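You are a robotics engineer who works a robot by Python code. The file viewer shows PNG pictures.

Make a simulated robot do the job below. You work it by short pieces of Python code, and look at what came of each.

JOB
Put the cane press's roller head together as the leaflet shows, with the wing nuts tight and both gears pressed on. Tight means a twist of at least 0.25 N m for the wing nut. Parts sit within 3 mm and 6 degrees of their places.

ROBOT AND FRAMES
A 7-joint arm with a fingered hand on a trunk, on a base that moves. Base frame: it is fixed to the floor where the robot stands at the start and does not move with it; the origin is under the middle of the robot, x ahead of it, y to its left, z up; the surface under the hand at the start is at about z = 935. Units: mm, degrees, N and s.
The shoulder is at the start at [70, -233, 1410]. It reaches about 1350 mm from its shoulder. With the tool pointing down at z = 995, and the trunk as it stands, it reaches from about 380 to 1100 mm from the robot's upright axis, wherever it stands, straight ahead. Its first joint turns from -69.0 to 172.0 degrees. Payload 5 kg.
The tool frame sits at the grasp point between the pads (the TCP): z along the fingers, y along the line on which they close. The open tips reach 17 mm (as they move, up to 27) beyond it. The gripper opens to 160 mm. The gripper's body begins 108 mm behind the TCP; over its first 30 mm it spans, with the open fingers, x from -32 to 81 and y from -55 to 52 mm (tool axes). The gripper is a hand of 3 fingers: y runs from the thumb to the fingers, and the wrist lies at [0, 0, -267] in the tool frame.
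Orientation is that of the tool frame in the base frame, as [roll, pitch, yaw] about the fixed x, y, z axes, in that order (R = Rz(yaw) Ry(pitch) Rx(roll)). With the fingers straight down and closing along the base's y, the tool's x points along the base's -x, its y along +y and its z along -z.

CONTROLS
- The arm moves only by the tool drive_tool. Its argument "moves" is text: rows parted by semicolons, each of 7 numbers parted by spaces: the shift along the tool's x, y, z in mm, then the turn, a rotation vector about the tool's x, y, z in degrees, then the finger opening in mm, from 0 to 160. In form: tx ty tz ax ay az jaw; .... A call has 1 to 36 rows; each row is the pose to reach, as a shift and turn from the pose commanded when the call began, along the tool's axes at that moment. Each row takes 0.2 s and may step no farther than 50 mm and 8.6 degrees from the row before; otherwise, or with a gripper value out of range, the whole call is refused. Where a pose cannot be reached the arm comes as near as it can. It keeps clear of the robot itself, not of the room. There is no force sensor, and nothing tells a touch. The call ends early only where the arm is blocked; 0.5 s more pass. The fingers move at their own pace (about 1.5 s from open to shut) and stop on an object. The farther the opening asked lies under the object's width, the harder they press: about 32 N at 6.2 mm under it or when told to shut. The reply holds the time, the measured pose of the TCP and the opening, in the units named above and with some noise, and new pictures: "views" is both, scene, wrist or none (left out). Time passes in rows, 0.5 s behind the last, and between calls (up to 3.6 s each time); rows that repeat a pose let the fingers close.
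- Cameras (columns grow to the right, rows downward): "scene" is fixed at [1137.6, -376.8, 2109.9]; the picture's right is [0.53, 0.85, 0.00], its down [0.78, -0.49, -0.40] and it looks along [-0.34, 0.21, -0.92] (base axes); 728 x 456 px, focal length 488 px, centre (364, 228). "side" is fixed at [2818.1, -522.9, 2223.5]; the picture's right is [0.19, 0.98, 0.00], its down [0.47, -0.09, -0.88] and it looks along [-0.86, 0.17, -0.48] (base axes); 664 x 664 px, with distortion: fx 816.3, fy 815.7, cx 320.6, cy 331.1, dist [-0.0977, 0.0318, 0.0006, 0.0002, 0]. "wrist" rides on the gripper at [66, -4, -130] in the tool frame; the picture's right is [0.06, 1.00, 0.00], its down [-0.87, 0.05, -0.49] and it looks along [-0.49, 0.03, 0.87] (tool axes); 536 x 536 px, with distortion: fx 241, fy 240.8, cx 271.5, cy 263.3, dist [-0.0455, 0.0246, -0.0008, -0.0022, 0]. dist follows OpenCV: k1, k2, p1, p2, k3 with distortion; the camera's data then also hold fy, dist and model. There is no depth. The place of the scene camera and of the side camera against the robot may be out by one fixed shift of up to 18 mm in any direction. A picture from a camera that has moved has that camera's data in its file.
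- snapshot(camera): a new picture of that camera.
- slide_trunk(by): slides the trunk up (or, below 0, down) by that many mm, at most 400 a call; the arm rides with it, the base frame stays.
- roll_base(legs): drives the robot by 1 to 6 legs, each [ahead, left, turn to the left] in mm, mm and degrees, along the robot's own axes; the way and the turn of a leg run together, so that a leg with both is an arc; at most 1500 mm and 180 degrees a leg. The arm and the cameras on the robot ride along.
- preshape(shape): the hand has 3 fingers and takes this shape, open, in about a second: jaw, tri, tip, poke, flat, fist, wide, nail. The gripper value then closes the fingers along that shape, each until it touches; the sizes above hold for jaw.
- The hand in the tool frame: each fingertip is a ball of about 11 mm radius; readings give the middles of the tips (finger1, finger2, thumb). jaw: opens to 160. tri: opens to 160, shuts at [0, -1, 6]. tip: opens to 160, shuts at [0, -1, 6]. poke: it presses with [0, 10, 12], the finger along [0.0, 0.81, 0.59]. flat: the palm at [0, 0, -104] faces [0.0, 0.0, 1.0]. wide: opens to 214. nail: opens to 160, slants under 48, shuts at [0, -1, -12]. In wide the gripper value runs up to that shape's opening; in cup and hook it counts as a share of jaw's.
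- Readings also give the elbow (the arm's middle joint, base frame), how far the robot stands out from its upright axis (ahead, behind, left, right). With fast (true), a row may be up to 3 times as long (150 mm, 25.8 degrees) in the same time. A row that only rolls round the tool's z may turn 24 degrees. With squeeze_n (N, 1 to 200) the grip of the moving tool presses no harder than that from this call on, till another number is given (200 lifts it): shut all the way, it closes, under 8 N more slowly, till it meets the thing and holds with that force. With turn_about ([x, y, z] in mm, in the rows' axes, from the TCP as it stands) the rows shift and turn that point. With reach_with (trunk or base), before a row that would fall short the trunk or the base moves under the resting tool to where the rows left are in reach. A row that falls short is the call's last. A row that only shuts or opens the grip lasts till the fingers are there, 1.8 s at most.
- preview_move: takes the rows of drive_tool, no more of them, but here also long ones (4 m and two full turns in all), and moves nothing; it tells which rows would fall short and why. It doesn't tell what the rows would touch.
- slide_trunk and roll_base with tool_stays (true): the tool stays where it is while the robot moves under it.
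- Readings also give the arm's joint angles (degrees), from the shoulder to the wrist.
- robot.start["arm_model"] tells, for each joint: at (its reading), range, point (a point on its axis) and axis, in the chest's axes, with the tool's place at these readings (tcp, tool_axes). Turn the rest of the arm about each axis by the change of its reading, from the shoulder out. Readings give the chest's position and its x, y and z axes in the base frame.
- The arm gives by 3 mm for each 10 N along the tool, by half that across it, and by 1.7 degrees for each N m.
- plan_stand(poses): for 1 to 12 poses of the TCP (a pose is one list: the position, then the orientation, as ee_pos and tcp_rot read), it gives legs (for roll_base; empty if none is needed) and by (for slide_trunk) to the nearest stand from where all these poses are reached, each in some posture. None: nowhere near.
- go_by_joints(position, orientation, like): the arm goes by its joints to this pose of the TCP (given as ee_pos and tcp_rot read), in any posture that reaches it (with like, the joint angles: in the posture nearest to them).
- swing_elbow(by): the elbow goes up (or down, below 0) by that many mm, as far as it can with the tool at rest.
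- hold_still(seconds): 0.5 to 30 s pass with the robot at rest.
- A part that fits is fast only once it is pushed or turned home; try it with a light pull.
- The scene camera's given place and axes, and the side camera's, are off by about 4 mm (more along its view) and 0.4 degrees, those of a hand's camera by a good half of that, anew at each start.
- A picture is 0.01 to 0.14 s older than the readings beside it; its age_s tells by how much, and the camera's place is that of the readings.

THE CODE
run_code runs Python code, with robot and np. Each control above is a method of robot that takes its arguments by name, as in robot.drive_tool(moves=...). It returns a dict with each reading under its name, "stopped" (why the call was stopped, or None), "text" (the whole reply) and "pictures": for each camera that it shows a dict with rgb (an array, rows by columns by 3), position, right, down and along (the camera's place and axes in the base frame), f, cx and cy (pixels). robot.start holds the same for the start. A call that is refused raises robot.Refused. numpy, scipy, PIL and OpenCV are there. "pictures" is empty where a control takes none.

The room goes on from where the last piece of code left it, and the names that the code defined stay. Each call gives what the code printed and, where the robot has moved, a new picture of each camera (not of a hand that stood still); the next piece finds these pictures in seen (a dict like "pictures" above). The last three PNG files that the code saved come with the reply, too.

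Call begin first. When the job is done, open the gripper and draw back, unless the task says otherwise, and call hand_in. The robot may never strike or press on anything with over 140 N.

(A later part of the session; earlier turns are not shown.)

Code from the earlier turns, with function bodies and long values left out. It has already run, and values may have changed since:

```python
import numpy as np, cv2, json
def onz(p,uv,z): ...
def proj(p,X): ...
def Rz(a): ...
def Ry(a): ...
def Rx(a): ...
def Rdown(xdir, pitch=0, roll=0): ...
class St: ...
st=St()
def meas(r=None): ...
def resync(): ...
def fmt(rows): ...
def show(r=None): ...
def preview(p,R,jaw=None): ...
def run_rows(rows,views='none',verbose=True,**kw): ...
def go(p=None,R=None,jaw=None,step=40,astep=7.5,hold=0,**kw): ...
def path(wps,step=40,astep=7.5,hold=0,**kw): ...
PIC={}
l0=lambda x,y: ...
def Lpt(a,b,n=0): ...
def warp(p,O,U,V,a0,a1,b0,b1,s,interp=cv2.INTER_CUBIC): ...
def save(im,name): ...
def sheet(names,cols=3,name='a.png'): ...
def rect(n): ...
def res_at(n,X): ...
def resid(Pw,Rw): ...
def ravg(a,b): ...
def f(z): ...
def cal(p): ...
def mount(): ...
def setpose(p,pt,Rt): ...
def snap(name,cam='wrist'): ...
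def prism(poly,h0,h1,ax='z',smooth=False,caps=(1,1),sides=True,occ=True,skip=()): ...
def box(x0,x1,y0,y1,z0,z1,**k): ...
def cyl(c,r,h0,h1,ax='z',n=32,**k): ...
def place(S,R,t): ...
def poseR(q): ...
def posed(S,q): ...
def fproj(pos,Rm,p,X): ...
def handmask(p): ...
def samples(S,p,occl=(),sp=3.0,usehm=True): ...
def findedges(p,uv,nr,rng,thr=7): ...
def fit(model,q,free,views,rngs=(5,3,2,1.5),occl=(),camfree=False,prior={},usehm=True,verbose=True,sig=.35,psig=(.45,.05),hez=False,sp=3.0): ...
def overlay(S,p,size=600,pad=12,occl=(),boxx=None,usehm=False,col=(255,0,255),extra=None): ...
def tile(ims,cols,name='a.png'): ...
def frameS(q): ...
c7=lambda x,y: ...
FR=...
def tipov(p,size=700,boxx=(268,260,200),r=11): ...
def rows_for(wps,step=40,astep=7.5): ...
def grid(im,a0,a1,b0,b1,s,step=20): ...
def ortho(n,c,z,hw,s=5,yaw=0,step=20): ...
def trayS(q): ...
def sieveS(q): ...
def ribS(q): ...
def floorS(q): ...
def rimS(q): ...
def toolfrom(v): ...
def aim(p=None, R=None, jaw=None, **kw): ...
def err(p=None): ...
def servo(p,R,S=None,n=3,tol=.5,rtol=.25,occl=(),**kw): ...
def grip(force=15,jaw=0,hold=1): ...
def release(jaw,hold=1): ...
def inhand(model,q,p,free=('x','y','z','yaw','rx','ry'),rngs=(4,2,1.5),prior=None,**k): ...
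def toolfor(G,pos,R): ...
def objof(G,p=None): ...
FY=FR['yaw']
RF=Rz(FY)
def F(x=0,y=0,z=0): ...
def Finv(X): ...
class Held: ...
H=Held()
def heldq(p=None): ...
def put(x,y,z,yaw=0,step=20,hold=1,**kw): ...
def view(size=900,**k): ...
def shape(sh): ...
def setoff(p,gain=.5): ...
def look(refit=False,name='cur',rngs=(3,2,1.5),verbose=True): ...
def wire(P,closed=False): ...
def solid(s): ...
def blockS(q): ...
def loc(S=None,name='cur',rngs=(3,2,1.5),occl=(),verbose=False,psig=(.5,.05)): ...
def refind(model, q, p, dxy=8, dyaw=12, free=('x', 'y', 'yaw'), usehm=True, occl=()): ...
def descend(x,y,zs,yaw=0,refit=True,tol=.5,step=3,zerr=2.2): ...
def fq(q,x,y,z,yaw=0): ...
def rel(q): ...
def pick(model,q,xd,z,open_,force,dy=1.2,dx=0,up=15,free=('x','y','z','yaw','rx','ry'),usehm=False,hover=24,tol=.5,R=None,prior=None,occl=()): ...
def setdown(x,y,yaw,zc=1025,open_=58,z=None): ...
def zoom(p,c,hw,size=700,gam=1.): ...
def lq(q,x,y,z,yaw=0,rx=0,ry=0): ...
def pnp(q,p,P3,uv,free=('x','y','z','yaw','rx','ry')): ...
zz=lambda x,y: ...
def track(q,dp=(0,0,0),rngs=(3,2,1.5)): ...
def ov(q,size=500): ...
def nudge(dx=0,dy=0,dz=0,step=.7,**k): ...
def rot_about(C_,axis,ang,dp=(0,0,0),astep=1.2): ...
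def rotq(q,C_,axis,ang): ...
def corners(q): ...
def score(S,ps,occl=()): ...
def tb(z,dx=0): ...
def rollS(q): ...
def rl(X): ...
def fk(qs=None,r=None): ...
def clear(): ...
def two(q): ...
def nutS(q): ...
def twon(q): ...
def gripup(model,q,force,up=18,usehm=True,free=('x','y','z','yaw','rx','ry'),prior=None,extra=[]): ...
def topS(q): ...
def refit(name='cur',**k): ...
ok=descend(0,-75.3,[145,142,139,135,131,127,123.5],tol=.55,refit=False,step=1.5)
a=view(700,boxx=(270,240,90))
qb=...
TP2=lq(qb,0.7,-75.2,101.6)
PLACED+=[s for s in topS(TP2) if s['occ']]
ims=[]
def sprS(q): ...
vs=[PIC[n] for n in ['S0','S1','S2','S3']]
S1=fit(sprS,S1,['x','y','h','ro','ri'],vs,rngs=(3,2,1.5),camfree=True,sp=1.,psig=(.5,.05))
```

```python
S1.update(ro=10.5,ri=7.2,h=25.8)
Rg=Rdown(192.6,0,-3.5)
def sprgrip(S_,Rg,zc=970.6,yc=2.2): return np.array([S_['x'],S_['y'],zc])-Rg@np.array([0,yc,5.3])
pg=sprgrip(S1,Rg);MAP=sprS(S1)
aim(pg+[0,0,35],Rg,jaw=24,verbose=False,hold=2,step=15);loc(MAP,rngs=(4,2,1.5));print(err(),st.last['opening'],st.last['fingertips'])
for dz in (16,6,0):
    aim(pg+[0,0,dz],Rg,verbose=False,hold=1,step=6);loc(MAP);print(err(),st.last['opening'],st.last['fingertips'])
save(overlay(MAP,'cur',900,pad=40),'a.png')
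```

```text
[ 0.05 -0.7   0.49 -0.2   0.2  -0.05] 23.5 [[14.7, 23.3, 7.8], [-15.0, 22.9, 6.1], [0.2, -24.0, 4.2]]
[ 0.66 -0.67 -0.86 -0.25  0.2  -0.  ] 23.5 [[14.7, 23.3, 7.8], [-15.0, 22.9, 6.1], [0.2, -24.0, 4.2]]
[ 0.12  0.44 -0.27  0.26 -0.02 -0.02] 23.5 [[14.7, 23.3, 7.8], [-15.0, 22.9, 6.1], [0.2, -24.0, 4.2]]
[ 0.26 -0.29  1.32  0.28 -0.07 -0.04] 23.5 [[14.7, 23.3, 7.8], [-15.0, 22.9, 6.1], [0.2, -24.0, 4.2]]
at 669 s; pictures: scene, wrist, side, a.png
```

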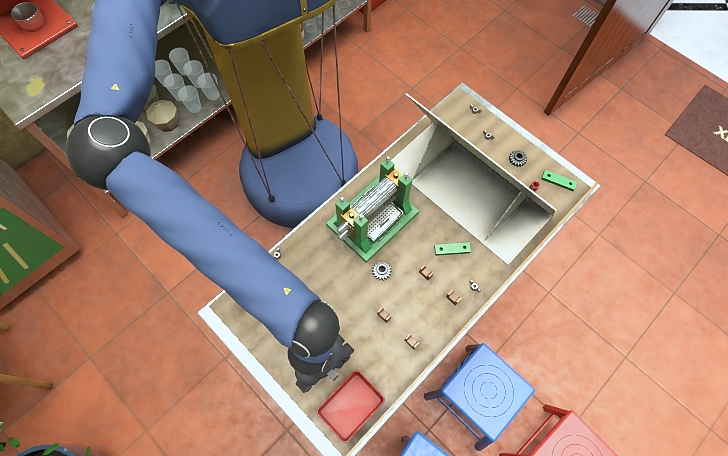

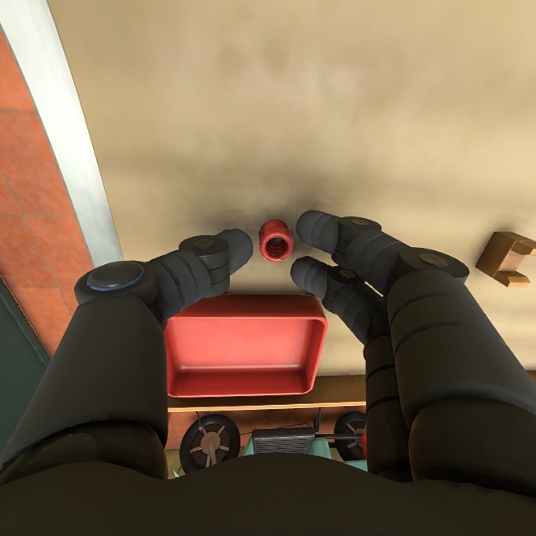

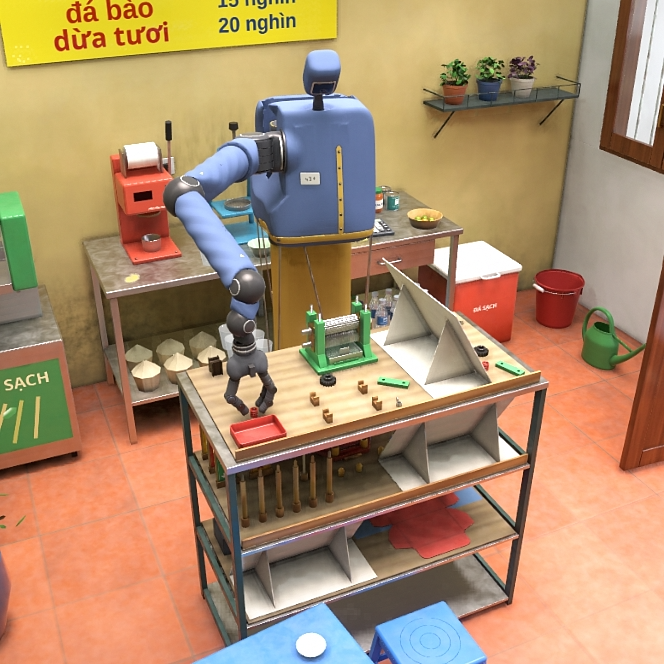

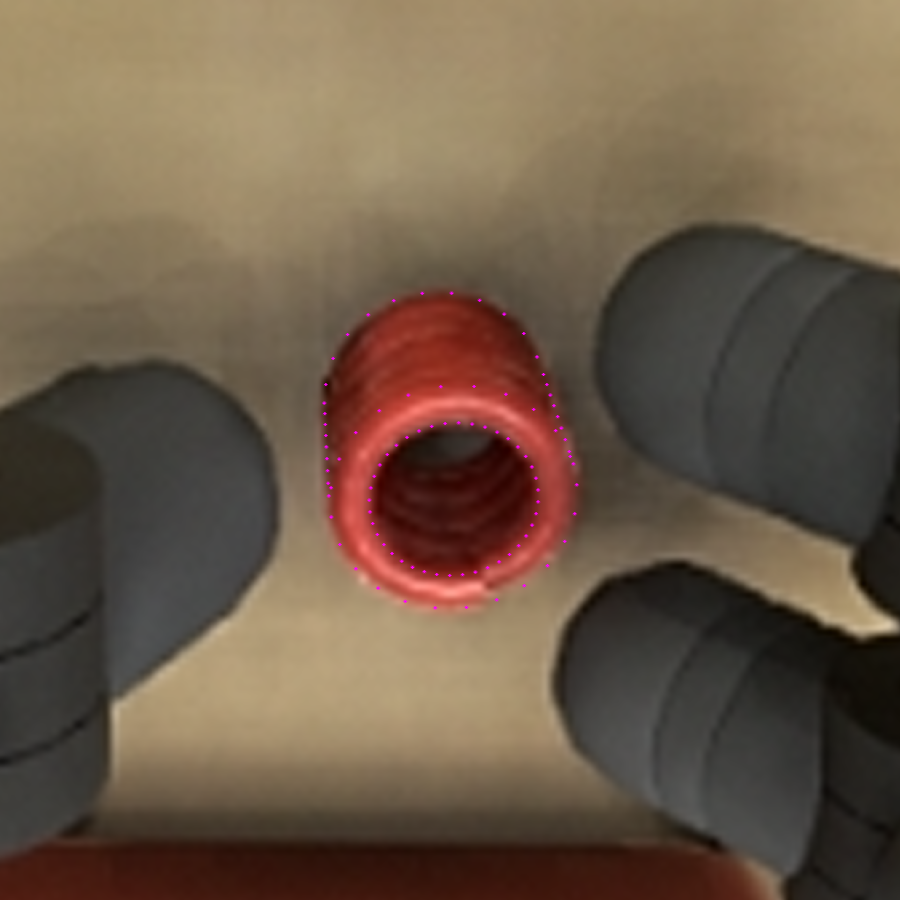

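```python
pg=sprgrip(S1,Rg,970.4,2.5)
aim(pg,Rg,verbose=False,hold=1,step=3);loc(MAP);print(err())
gripup(sprS,S1,5,usehm=False,free=('x','y','z','rx','ry'),prior=dict(x=3,y=3,z=1.,rx=5,ry=5))
```

```text
[-0.29 -0.44  0.33 -0.08 -0.11  0.01]
grip: open 10.5 tips [ 14.7  14.7   6.6 -14.7  17.5   6.2   0.4 -17.5   5.1] pos err [ 1.15 -1.08 -2.04]
n 71 med 0.45 x=976.03(0.42) y=-364.14(0.35) z=963.62(0.78) rx=-1.45(0.87) ry=-1.27(0.95) 
G [-1.21  1.25 29.52] open 10.1 [[14.8, 13.6, 5.8], [-14.7, 17.5, 6.2], [-0.2, -17.0, 4.8]]
at 674 s; pictures: scene, wrist, side, a.png
```

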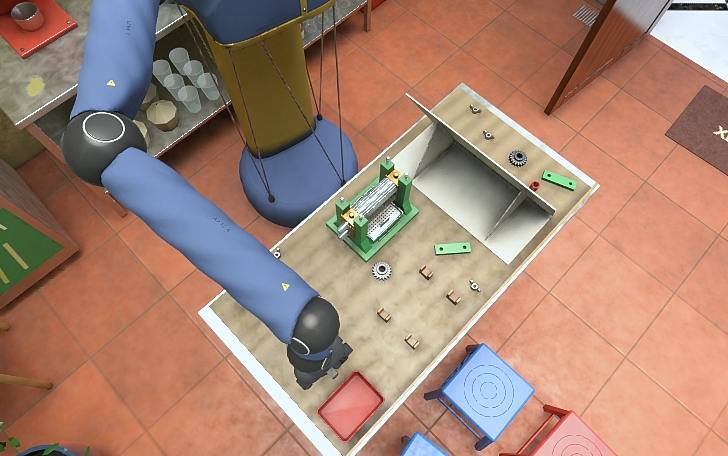

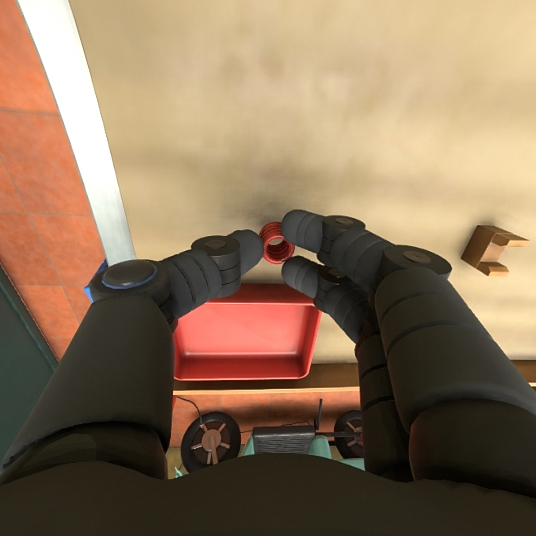

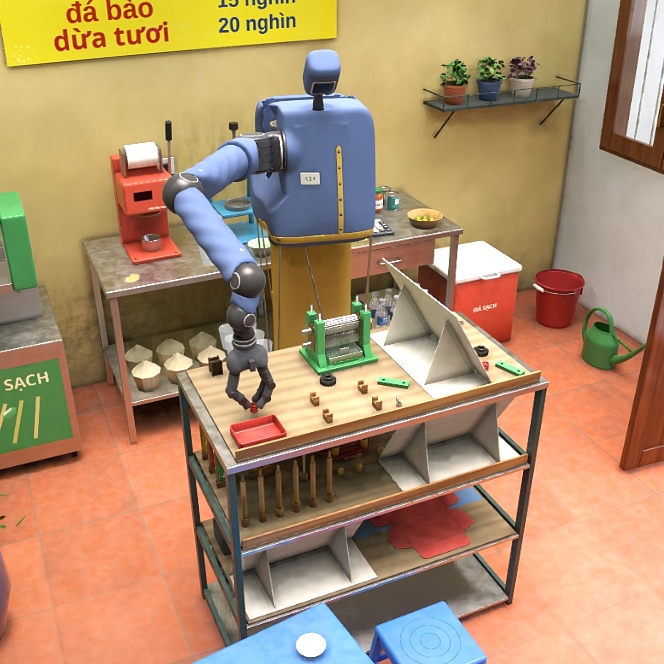

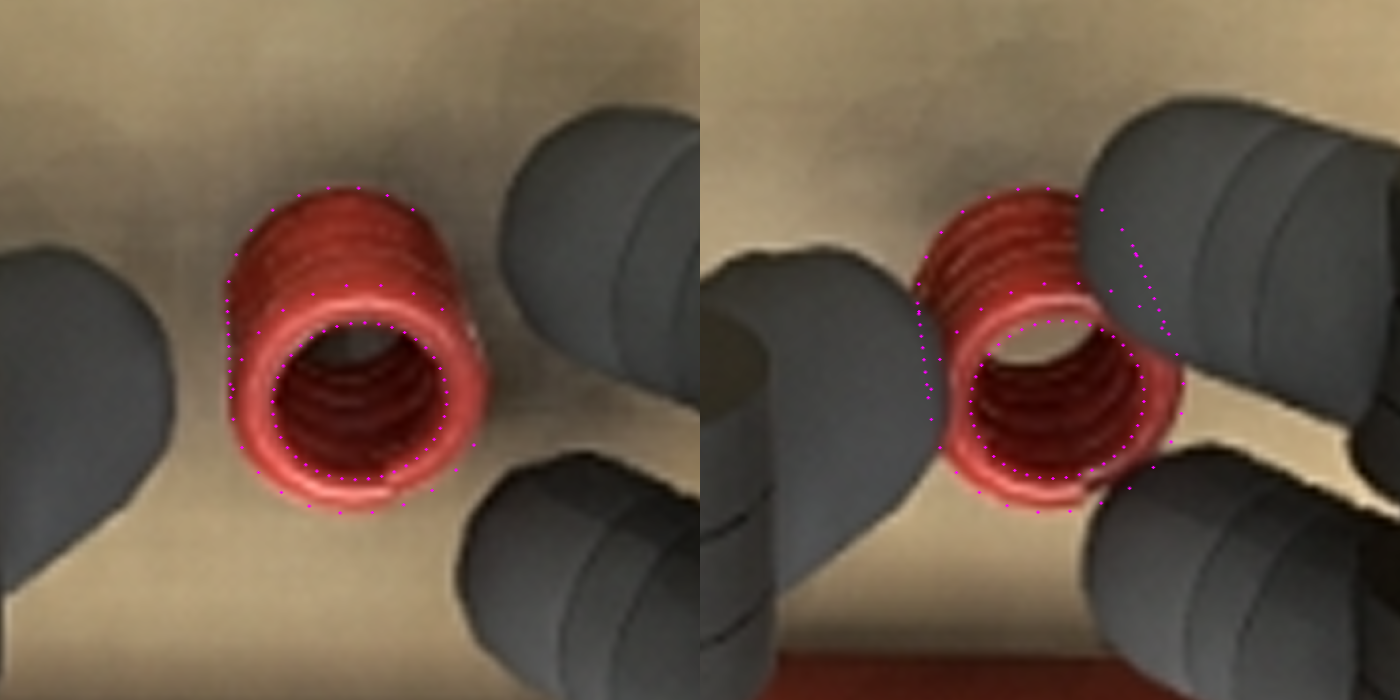

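```python
def arc(r,z,a0,a1,n=None,c=(0,0)):
    n=n or max(2,int(abs(a1-a0)/360*2*np.pi*r/2.2));a=np.radians(np.linspace(a0,a1,n+1));return wire(np.c_[c[0]+r*np.cos(a),c[1]+r*np.sin(a),np.full(n+1,z)])
def sprH(q):  # +x of the model points to the camera
    w=(q['ro']-q['ri'])/2;h=q['h']
    S=[arc(q['ri'],h-w,0,360),arc(q['ro'],h-w,80,280),arc(q['ro'],w,-75,75),arc(q['ri'],w,140,220)]
    return posed(S,q)
_ico=np.array([[np.cos(a)*np.cos(b),np.sin(a)*np.cos(b),np.sin(b)] for b in np.radians([-60,-30,0,30,60]) for a in np.arange(12)*np.pi/6]+[[0,0,1],[0,0,-1]])
def tipocc(p,r=11.8):
    pt,Rt=p['tool'];S=[]
    for t in p['tips']:
        t2=t+[0,np.sign(t[1])*22,-23];S.append(dict(V=np.vstack([t+r*_ico,t2+(r+1)*_ico])@Rt.T+pt,E=[],smooth=False,n=0,occ=True))
    return S
def refit(name='cur',new=True,rngs=(3,2,1.5),occl=[],**k):
    p=loc(None,name) if new else PIC[name]
    q2,G=inhand(H.model,heldq(p),p,H.free,usehm=H.usehm,sp=1.,rngs=rngs,prior=H.prior,occl=tipocc(p)+occl,**k);H.G=G
    print('G',G[0],'axis',G[1][:,2],'open',st.last['opening'],st.last['fingertips']);return q2
H.G=(H.G[0],H.G[1]@Rz(192.6));H.model=sprH;H.prior=dict(x=3,y=3,z=.7,rx=5,ry=5);H.dims.update(ro=10.5,ri=7.0)
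q2=refit(new=False);a=overlay(sprH(q2),'cur',700,pad=12,occl=tipocc(PIC['cur']))
go(st.p+[0,0,10],step=3,verbose=False,hold=10);q2=refit()
tile([a,overlay(sprH(q2),'cur',700,pad=12,occl=tipocc(PIC['cur']))],2)
```

```text
n 111 med 0.24 x=976.19(0.26) y=-364.05(0.18) z=963.41(0.53) rx=1.26(0.54) ry=2.08(0.43) 
G [-1.37  1.29 29.74] axis [ 0.03  0.08 -1.  ] open 10.1 [[14.8, 13.6, 5.8], [-14.7, 17.5, 6.2], [-0.2, -17.0, 4.8]]
n 118 med 0.19 x=975.87(0.23) y=-364.67(0.17) z=974.05(0.49) rx=1.91(0.50) ry=2.98(0.35) 
G [-1.71  1.13 29.67] axis [ 0.05  0.09 -0.99] open 10.9 [[15.1, 15.6, 6.5], [-14.7, 17.5, 6.2], [-0.2, -17.0, 4.8]]
at 677 s; pictures: scene, wrist, side, a.png
```

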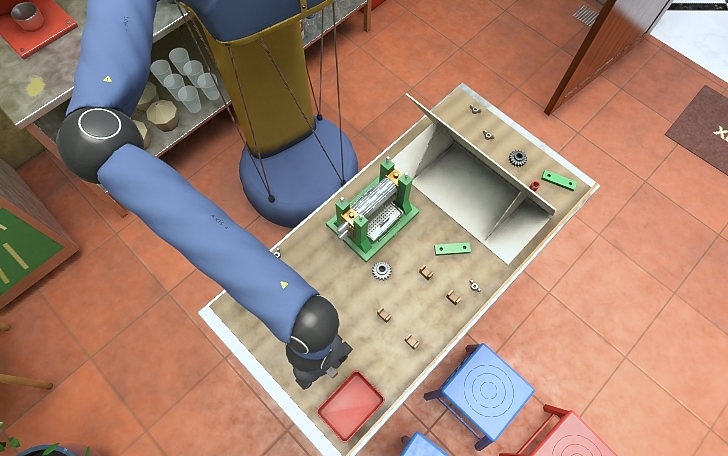

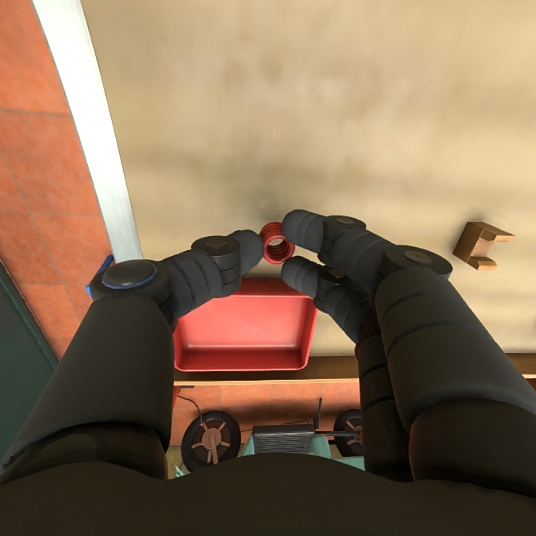

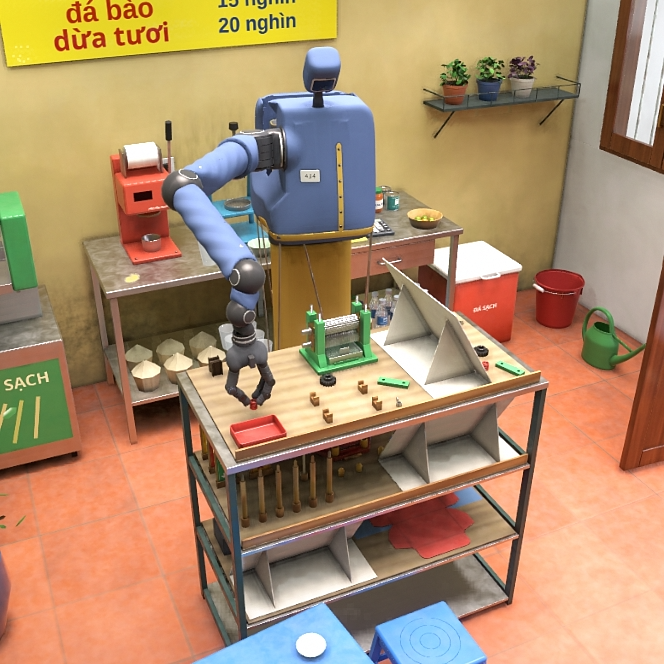

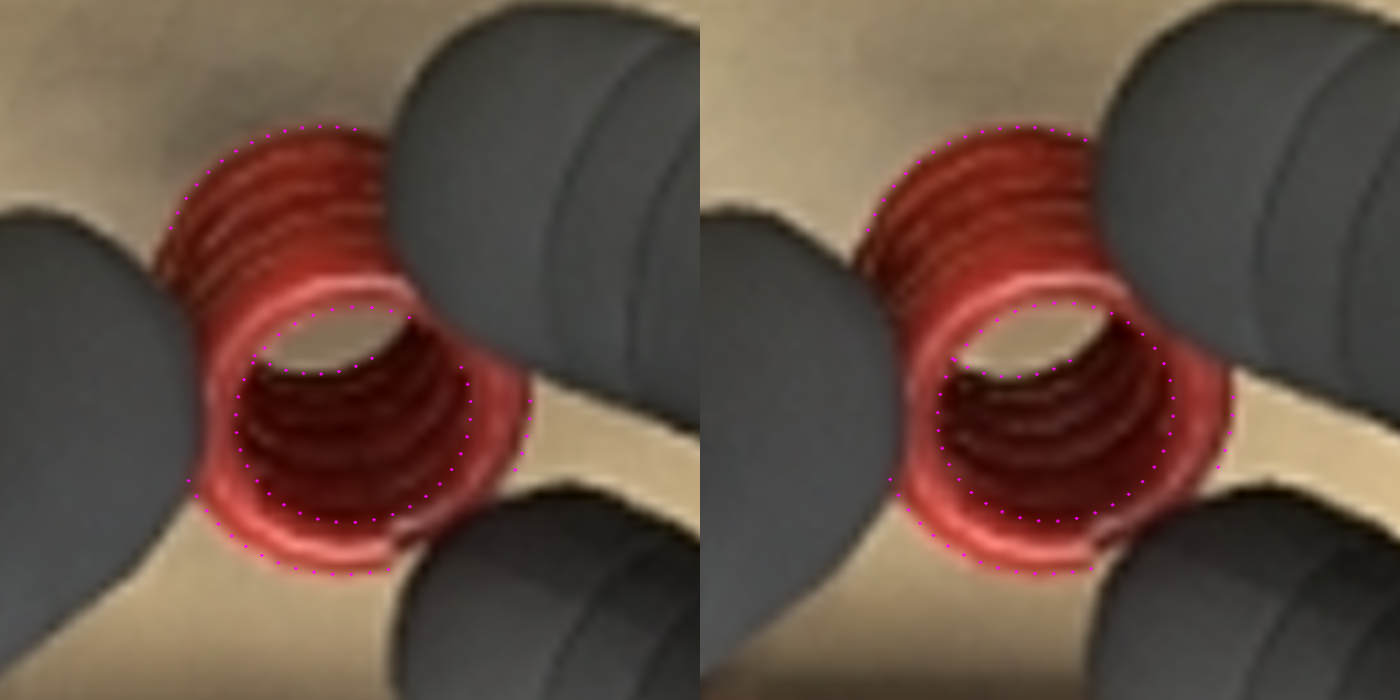

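```python
def look2(rngs=(2,1.5),re=True,name='cur'):
    p=look(False,name,verbose=False)
    if re: _,H.G=inhand(H.model,heldq(p),p,H.free,rngs,prior=H.prior,usehm=H.usehm,verbose=False,sp=1.,occl=tipocc(p)+frameS(FR)+PLACED)
    q=heldq(p);H.q=q;H.loc=Finv([q['x'],q['y'],q['z']]);Rl=RF.T@poseR(q);H.tilt=np.degrees(np.arcsin(np.clip(Rl[:2,2],-1,1)))
    pt,Rt=p['tool'];tp=np.array([Finv(t) for t in p['tips']@Rt.T+pt])
    print(' part',H.loc,'yaw %.1f'%((q['yaw']-FY+180)%360-180),'tilt',H.tilt,'| G',H.G[0],'off',st.off@RF,'open',st.last['opening'],'tipz',tp[:,2]);return p
go([st.p[0]-10,st.p[1],1180],step=25,verbose=False)
put(0.4,-75.15,185,180,step=25);look2((3,2,1.5))
put(0.4,-75.15,160,180,step=10);look2()
put(0.4,-75.15,142,180,step=6);look2()
put(0.4,-75.15,135,180,step=3);look2()
p=PIC['cur']
save(overlay(frameS(FR)+sprH(heldq())+topS(TP2),p,900,boxx=(272,240,70),occl=tipocc(p)),'a.png')
```

```text
part [ -0.6  -77.93 185.65] yaw -180.0 tilt [-0.48 -0.49] | G [-2.76  0.57 29.53] off [-3.1  -2.79 -1.24] open 0.2 tipz [210.12 209.87 210.24]
 part [  1.03 -72.43 159.09] yaw -180.0 tilt [0.04 0.06] | G [-3.36  1.48 29.56] off [-3.12 -1.04 -2.17] open 0.2 tipz [183.65 183.18 183.74]
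 part [  3.1  -75.49 142.17] yaw -180.0 tilt [ 1.68 -2.59] | G [-5.33  1.33 29.41] off [-2.34 -1.21 -2.03] open 0.2 tipz [166.71 166.21 166.79]
 part [  1.71 -74.68 136.48] yaw 180.0 tilt [-1.75 -0.54] | G [-5.51  1.51 29.41] off [-1.25 -0.86 -0.55] open 0.2 tipz [160.8 160.7 161.5]
at 685 s; pictures: scene, wrist, side, a.png
```

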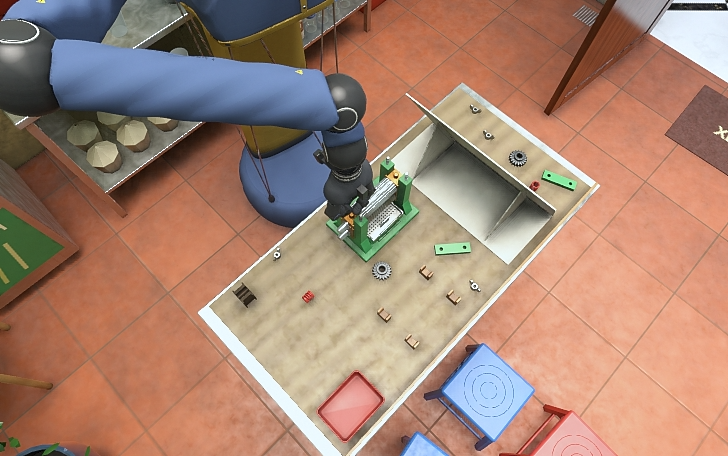

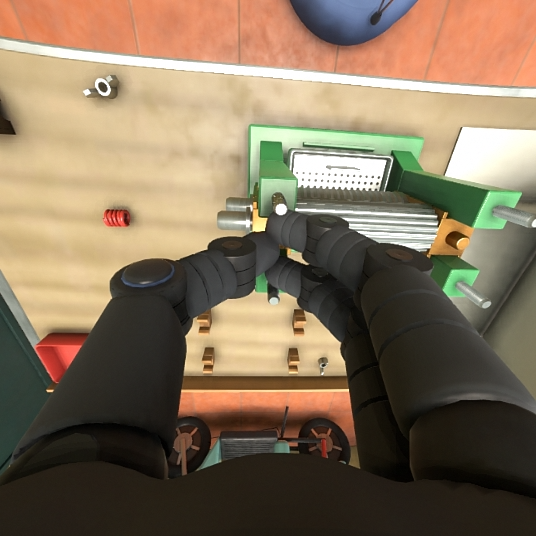

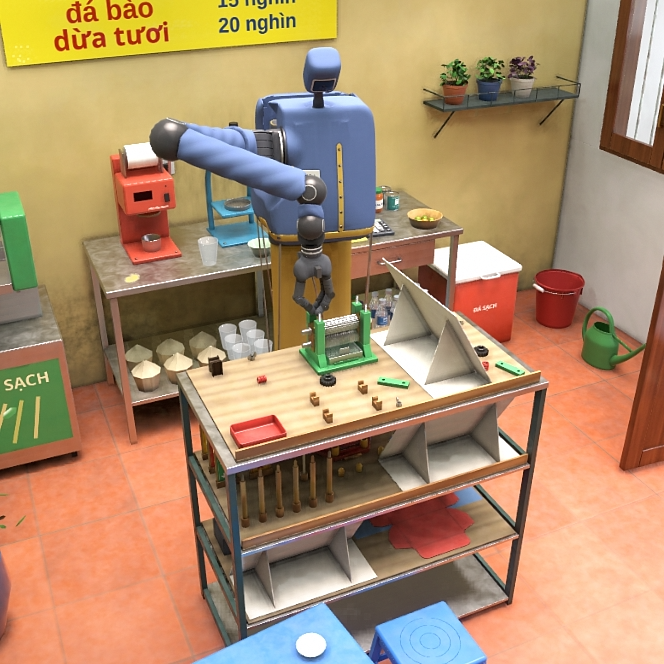

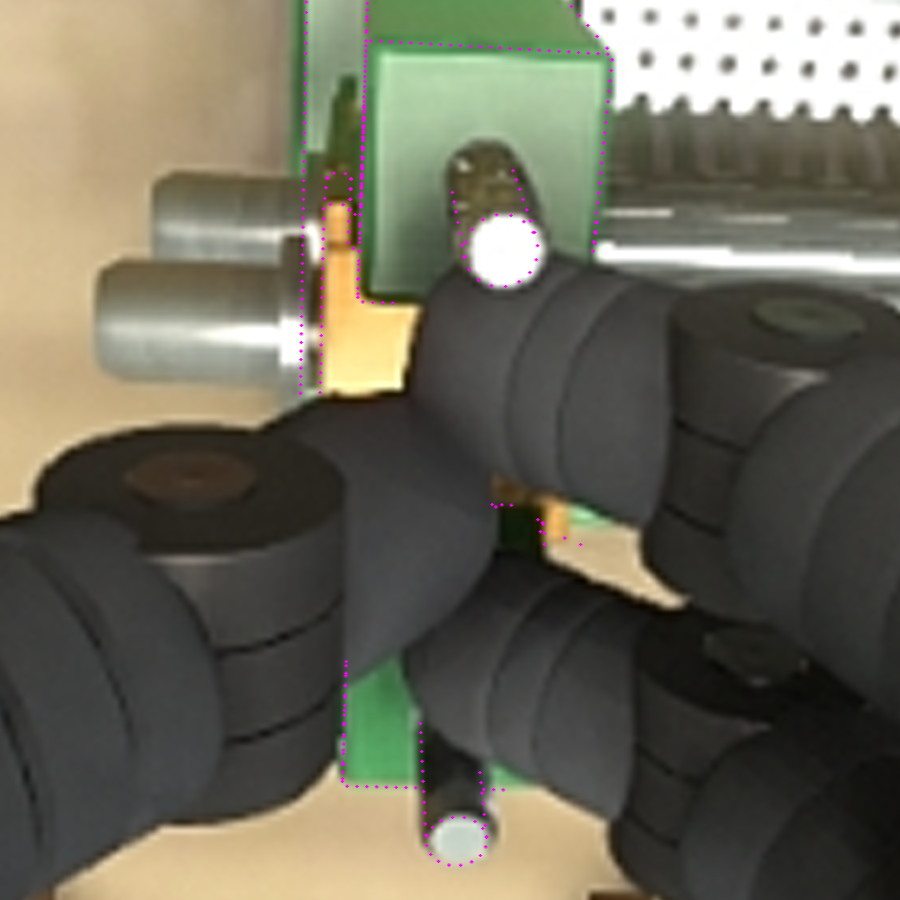

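```python
H.model=None
go(st.p+[0,0,45],step=8,verbose=False,hold=1);p=look()
X=onz(seen['scene'],(308,296),957);print(X)
go([st.p[0],st.p[1],1180],jaw=50,step=20,verbose=False)
go([X[0],X[1],1150],Rdown(192.6),step=30,verbose=False)
go([X[0],X[1],1020],step=30,verbose=False,hold=1);p=loc(None,'S4')
save(ortho(p,X,957.5,40,s=10,step=10),'a.png')
```

```text
tool in frame [ -2.94 -78.41 208.95] vis-read [-0.32 -0.18 -1.3 ] off [-1.15 -1.9  -2.53]
[ 794.75 -321.42  957.  ]
at 691 s; pictures: scene, wrist, side, a.png
```

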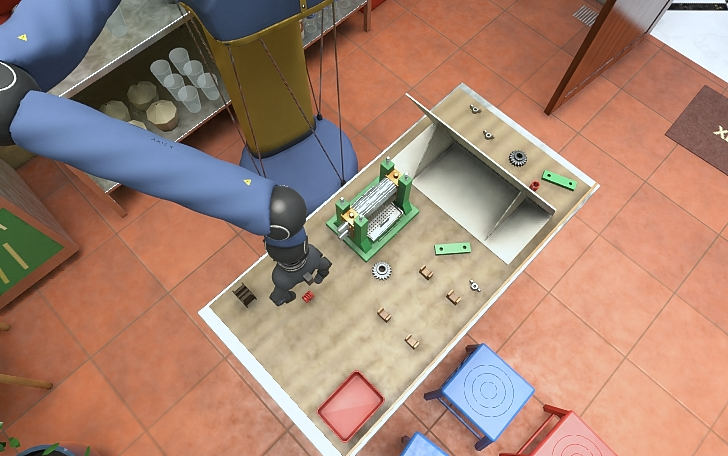

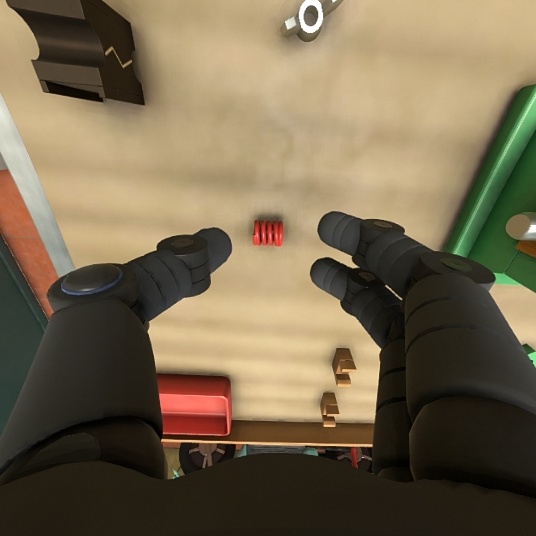

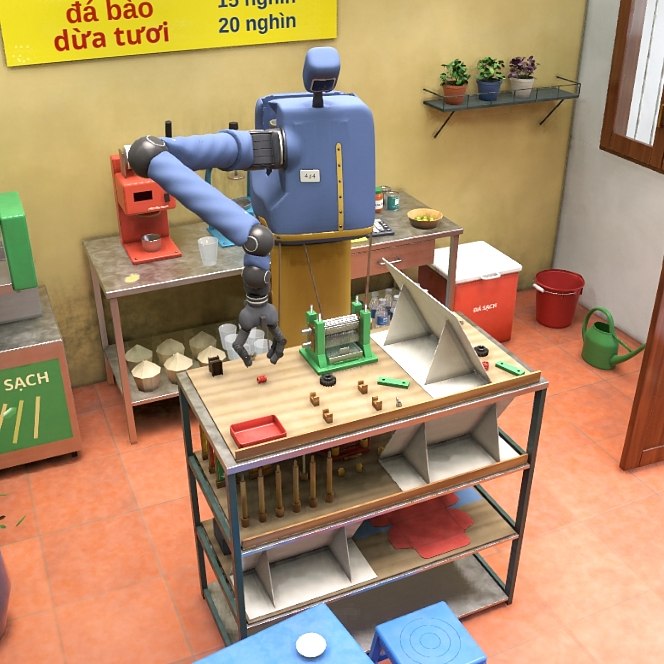

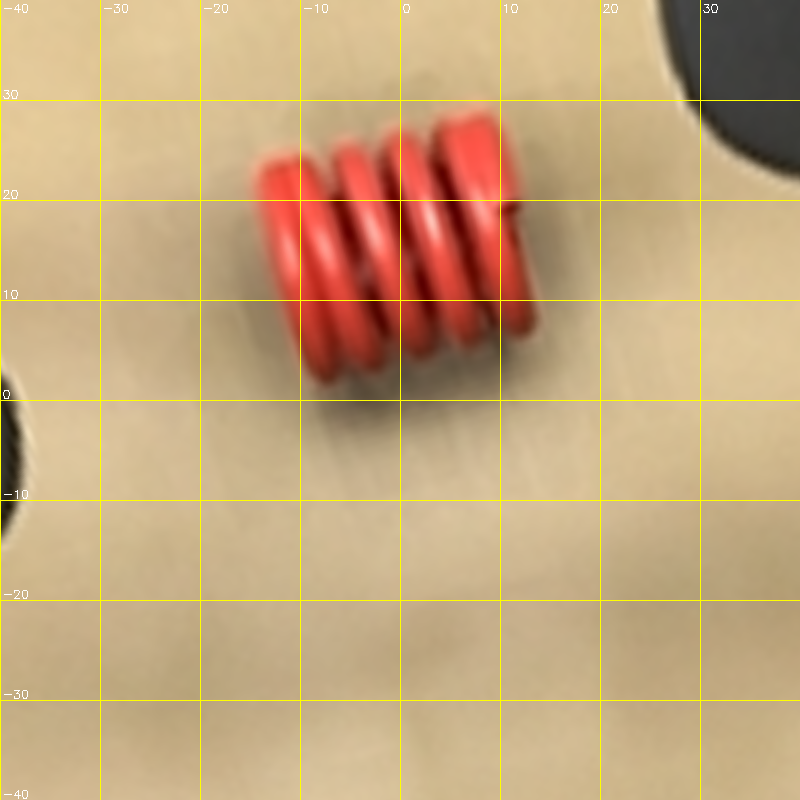

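```python
def lieS(q):
    L=q['h']/2;ro=q['ro'];w=1.75;S=[]
    for s_ in(-1,1):
        S.append(cyl((0,0),ro,*sorted([s_*(L-3.5),s_*(L-1.2)]),'y',caps=(0,0),n=24))
        S.append(cyl((0,0),ro-w,*sorted([s_*(L-1),s_*L]),'y',caps=(s_<0,s_>0),sides=False,n=24))
    S.append(solid(cyl((0,0),ro-.5,-L+1.3,L-1.3,'y',n=24)))
    return posed(S,q)
SL=dict(x=810.2,y=-321.1,z=957.6,yaw=11.6,h=24,ro=10.6)
SL=fit(lieS,SL,['x','y','yaw','h'],[PIC['S4']],rngs=(2,1.5),sp=.8)
Rg=Rdown(180+SL['yaw']);ax=-Rg[:,1]
go(jaw=60,hold=1,verbose=False,squeeze_n=200)
TH=np.array([0,-42,4.5]);print(st.last['fingertips'])
c0=np.array([SL['x'],SL['y'],947.])
aim(c0+ax*7.5+[0,0,45]-Rg@TH,Rg,verbose=False,hold=1,step=15);p=loc(None,'S5')
q=fit(lieS,SL,['x','y','yaw','h'],[p],rngs=(3,2,1.5),sp=.8,occl=tipocc(p),usehm=False)
print(st.last['fingertips'])
tile([overlay(lieS(SL),'S4',700,pad=12),overlay(lieS(q),p,700,pad=25,occl=tipocc(p))],2)
```

```text
n 38 med 0.23 x=809.51(0.19) y=-321.35(0.17) yaw=13.16(0.99) h=23.69(0.30) 
[[15.2, 39.3, 7.0], [-15.1, 39.5, 5.9], [-0.1, -42.0, 4.9]]
n 41 med 0.33 x=808.33(0.20) y=-320.90(0.20) yaw=13.57(0.96) h=22.96(0.40) 
[[15.2, 39.3, 7.0], [-15.1, 39.5, 5.9], [-0.1, -42.0, 4.9]]
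at 693 s; pictures: scene, wrist, side, a.png
```

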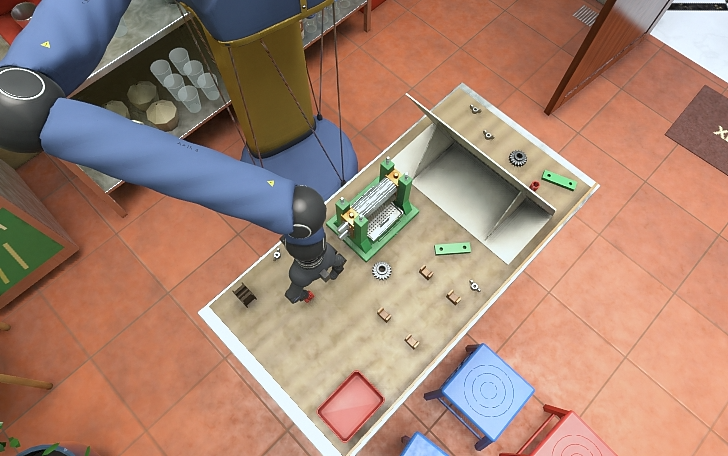

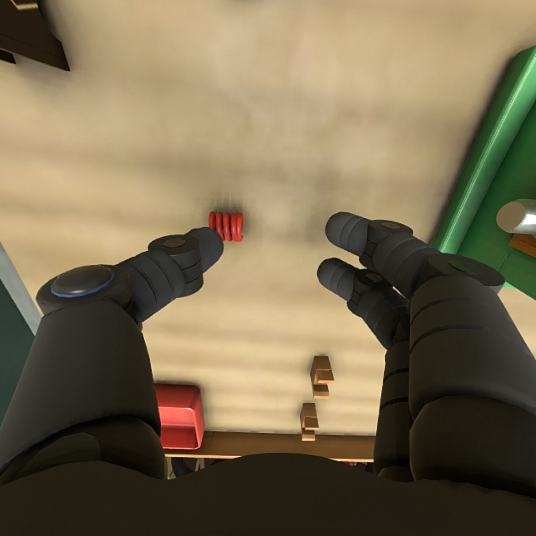

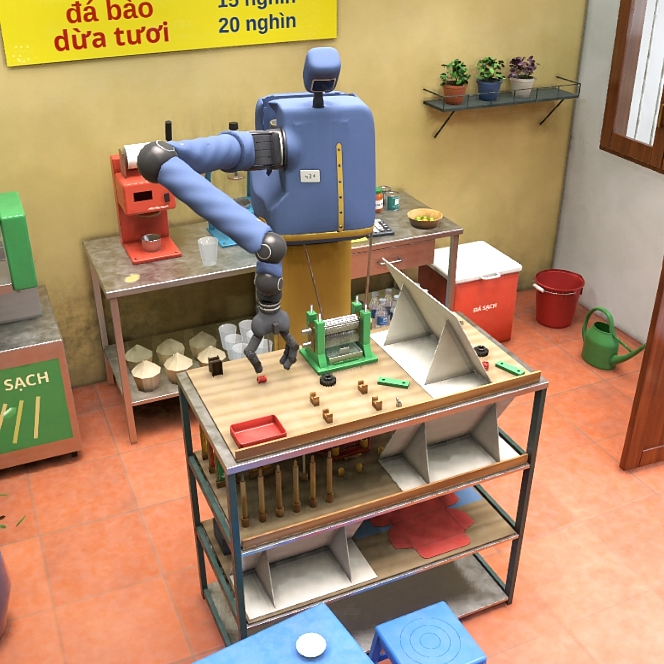

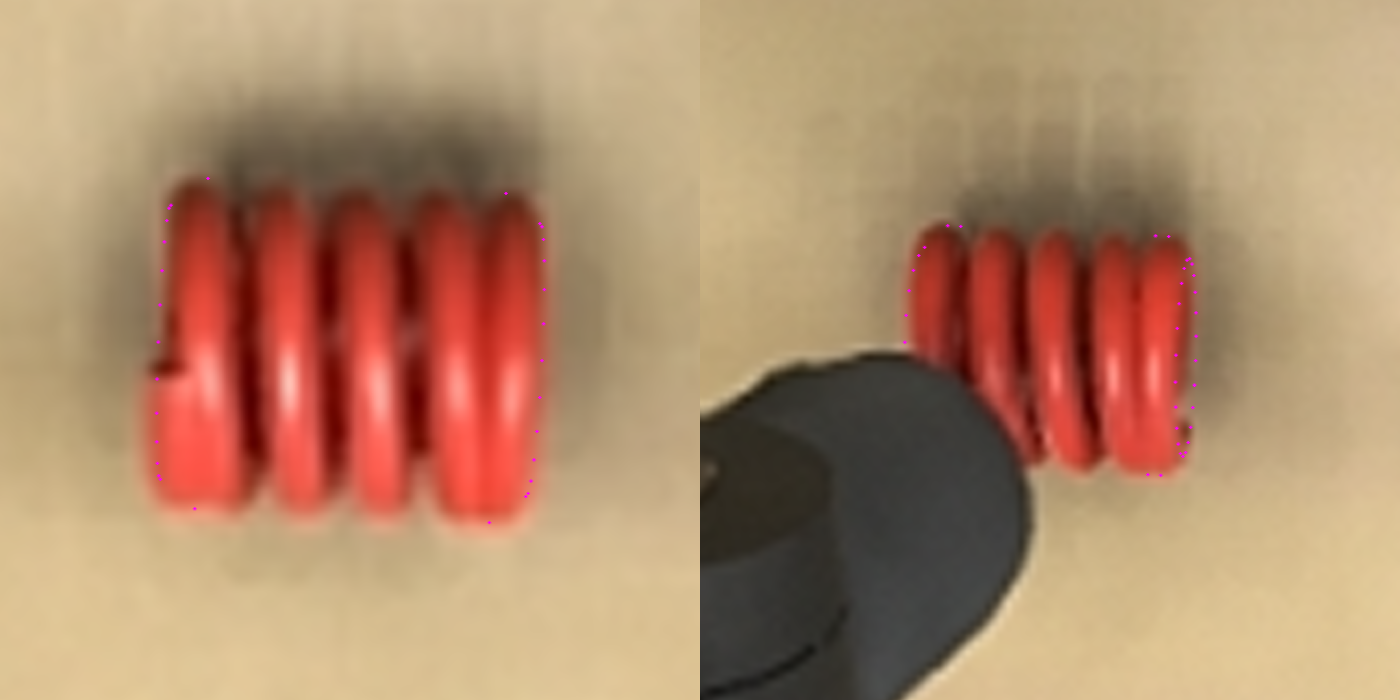

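```python
TH=np.array([0,-42,4.6])
def threl(name='cur',refit_=True):
    global SL
    p=loc(None,name)
    if refit_: SL=fit(lieS,SL,['x','y'],[p],rngs=(3,2,1.5),sp=.8,occl=tipocc(p),usehm=False,verbose=False)
    pt,Rt=p['tool'];t=pt+Rt@TH-[SL['x'],SL['y'],947.];r=np.array([t@Rg[:,0],t@ax,t[2]]);print('thumb lat/axial/height',r,'spring',SL['x'],SL['y']);return r
def thgo(r,want,step=2): go(st.p+Rg[:,0]*(want[0]-r[0])+ax*(want[1]-r[1])+[0,0,want[2]-r[2]],step=step,verbose=False,hold=1)
SL.update(yaw=13.3,h=23.6);Rg=Rdown(193.2);ax=-Rg[:,1]
go(R=st.roff.T@Rg,verbose=False)
r=threl();thgo(r,(0,7,37),4)
r=threl();thgo(r,(0,7,33))
r=threl();a=overlay(lieS(SL),'cur',700,pad=25,occl=tipocc(PIC['cur']))
if abs(r[0])>.6: thgo(r,(0,7,33));r=threl()
thgo(r,(0,7,30.3),1)
r=threl();tile([a,overlay(lieS(SL),'cur',700,pad=25,occl=tipocc(PIC['cur']))],2);print(st.last['fingertips'])
```

```text
thumb lat/axial/height [ 1.65  7.77 44.88] spring 808.8903255993894 -321.59194721996056
thumb lat/axial/height [-0.3   7.17 37.73] spring 809.2152591595969 -320.7868444525906
thumb lat/axial/height [-0.7   6.91 32.4 ] spring 808.9547123600366 -321.9406399406681
thumb lat/axial/height [ 0.33  7.75 31.81] spring 808.58536590815 -322.0655881875949
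thumb lat/axial/height [ 0.43  6.41 32.37] spring 808.8307154069282 -321.18447079132545
[[15.2, 39.3, 7.0], [-15.1, 39.5, 5.9], [-0.1, -42.0, 4.9]]
at 697 s; pictures: scene, wrist, side, a.png
```

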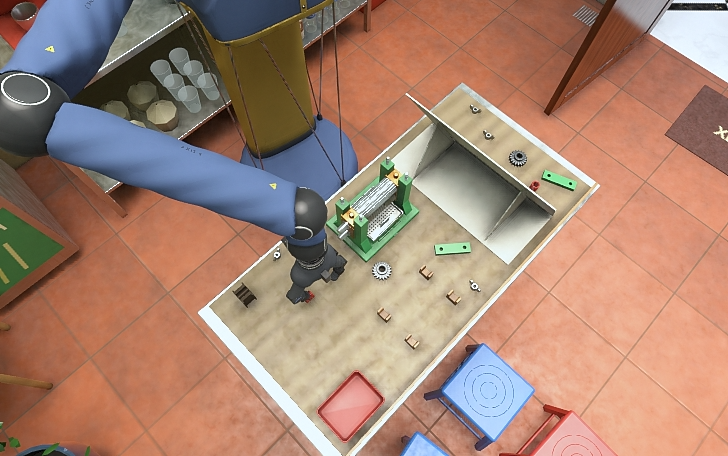

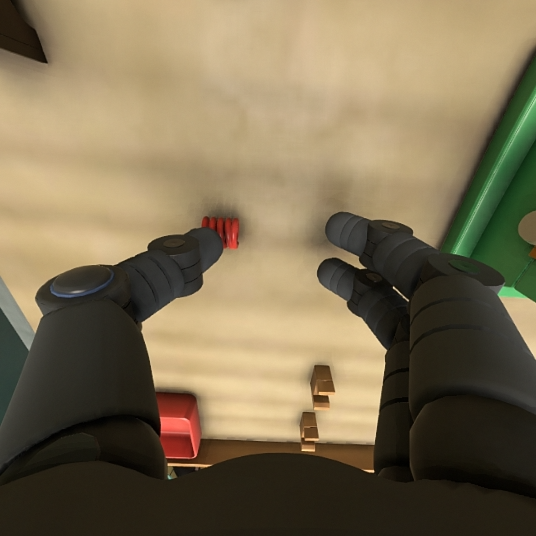

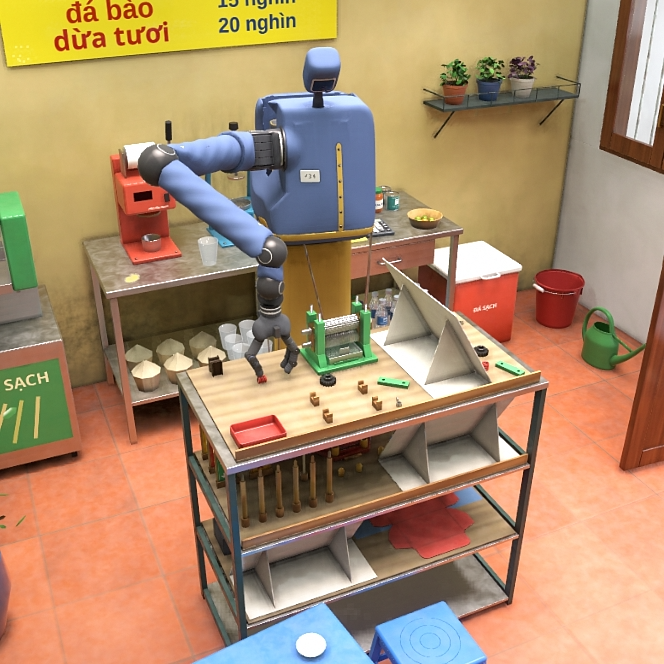

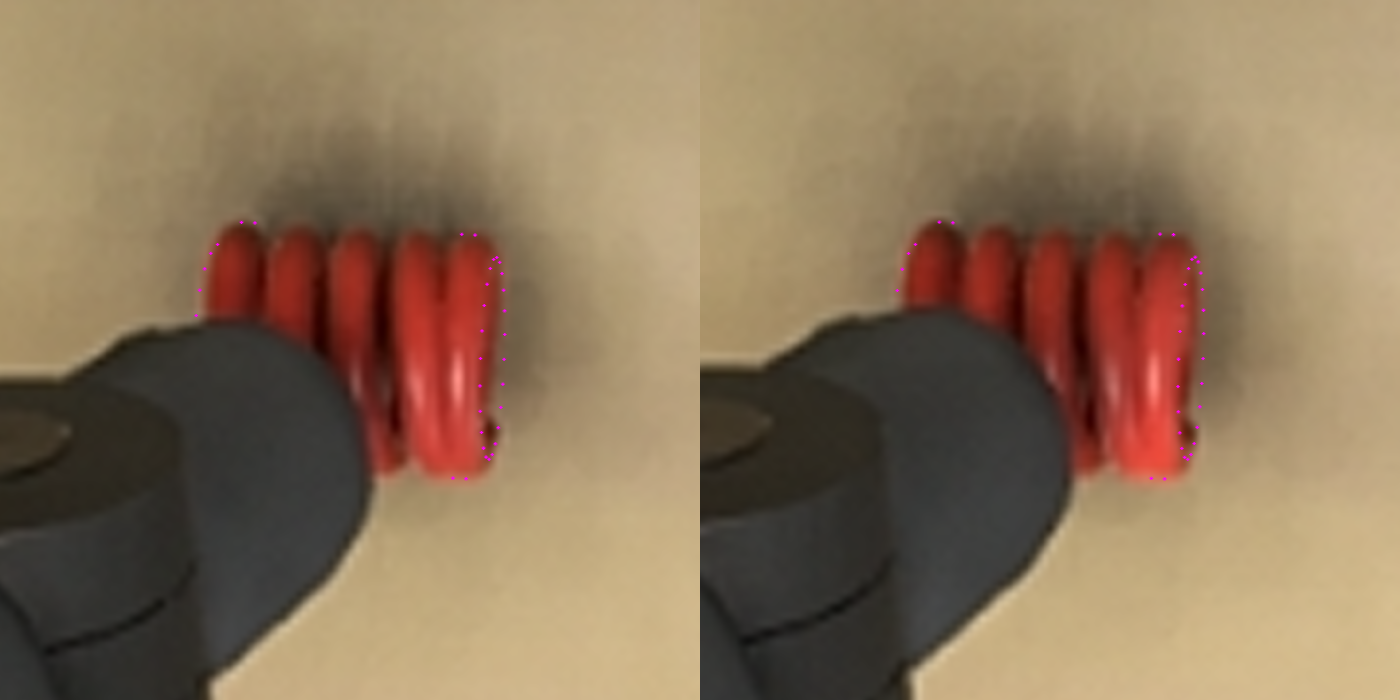

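```python
go(st.p+[0,0,-1.0],step=1,verbose=False,hold=1);r=threl();P0=st.p.copy()
ims=[zoom('cur',(215,235),45,600)]
for d,dz in ((4,.5),(8,.9)):
    go(P0+ax*d+[0,0,dz],step=1,verbose=False,hold=0);r=threl(refit_=False);ims.append(zoom('cur',(215,235),45,600))
tile(ims,3);print(st.last['fingertips'])
```

```text
thumb lat/axial/height [ 0.22  6.77 32.08] spring 808.9696121913753 -320.99144020178085
thumb lat/axial/height [-0.05 10.13 31.53] spring 808.9696121913753 -320.99144020178085
thumb lat/axial/height [-0.44 13.93 30.13] spring 808.9696121913753 -320.99144020178085
[[15.2, 39.3, 7.0], [-15.1, 39.5, 5.9], [-0.4, -41.5, 5.6]]
at 701 s; pictures: scene, wrist, side, a.png
```

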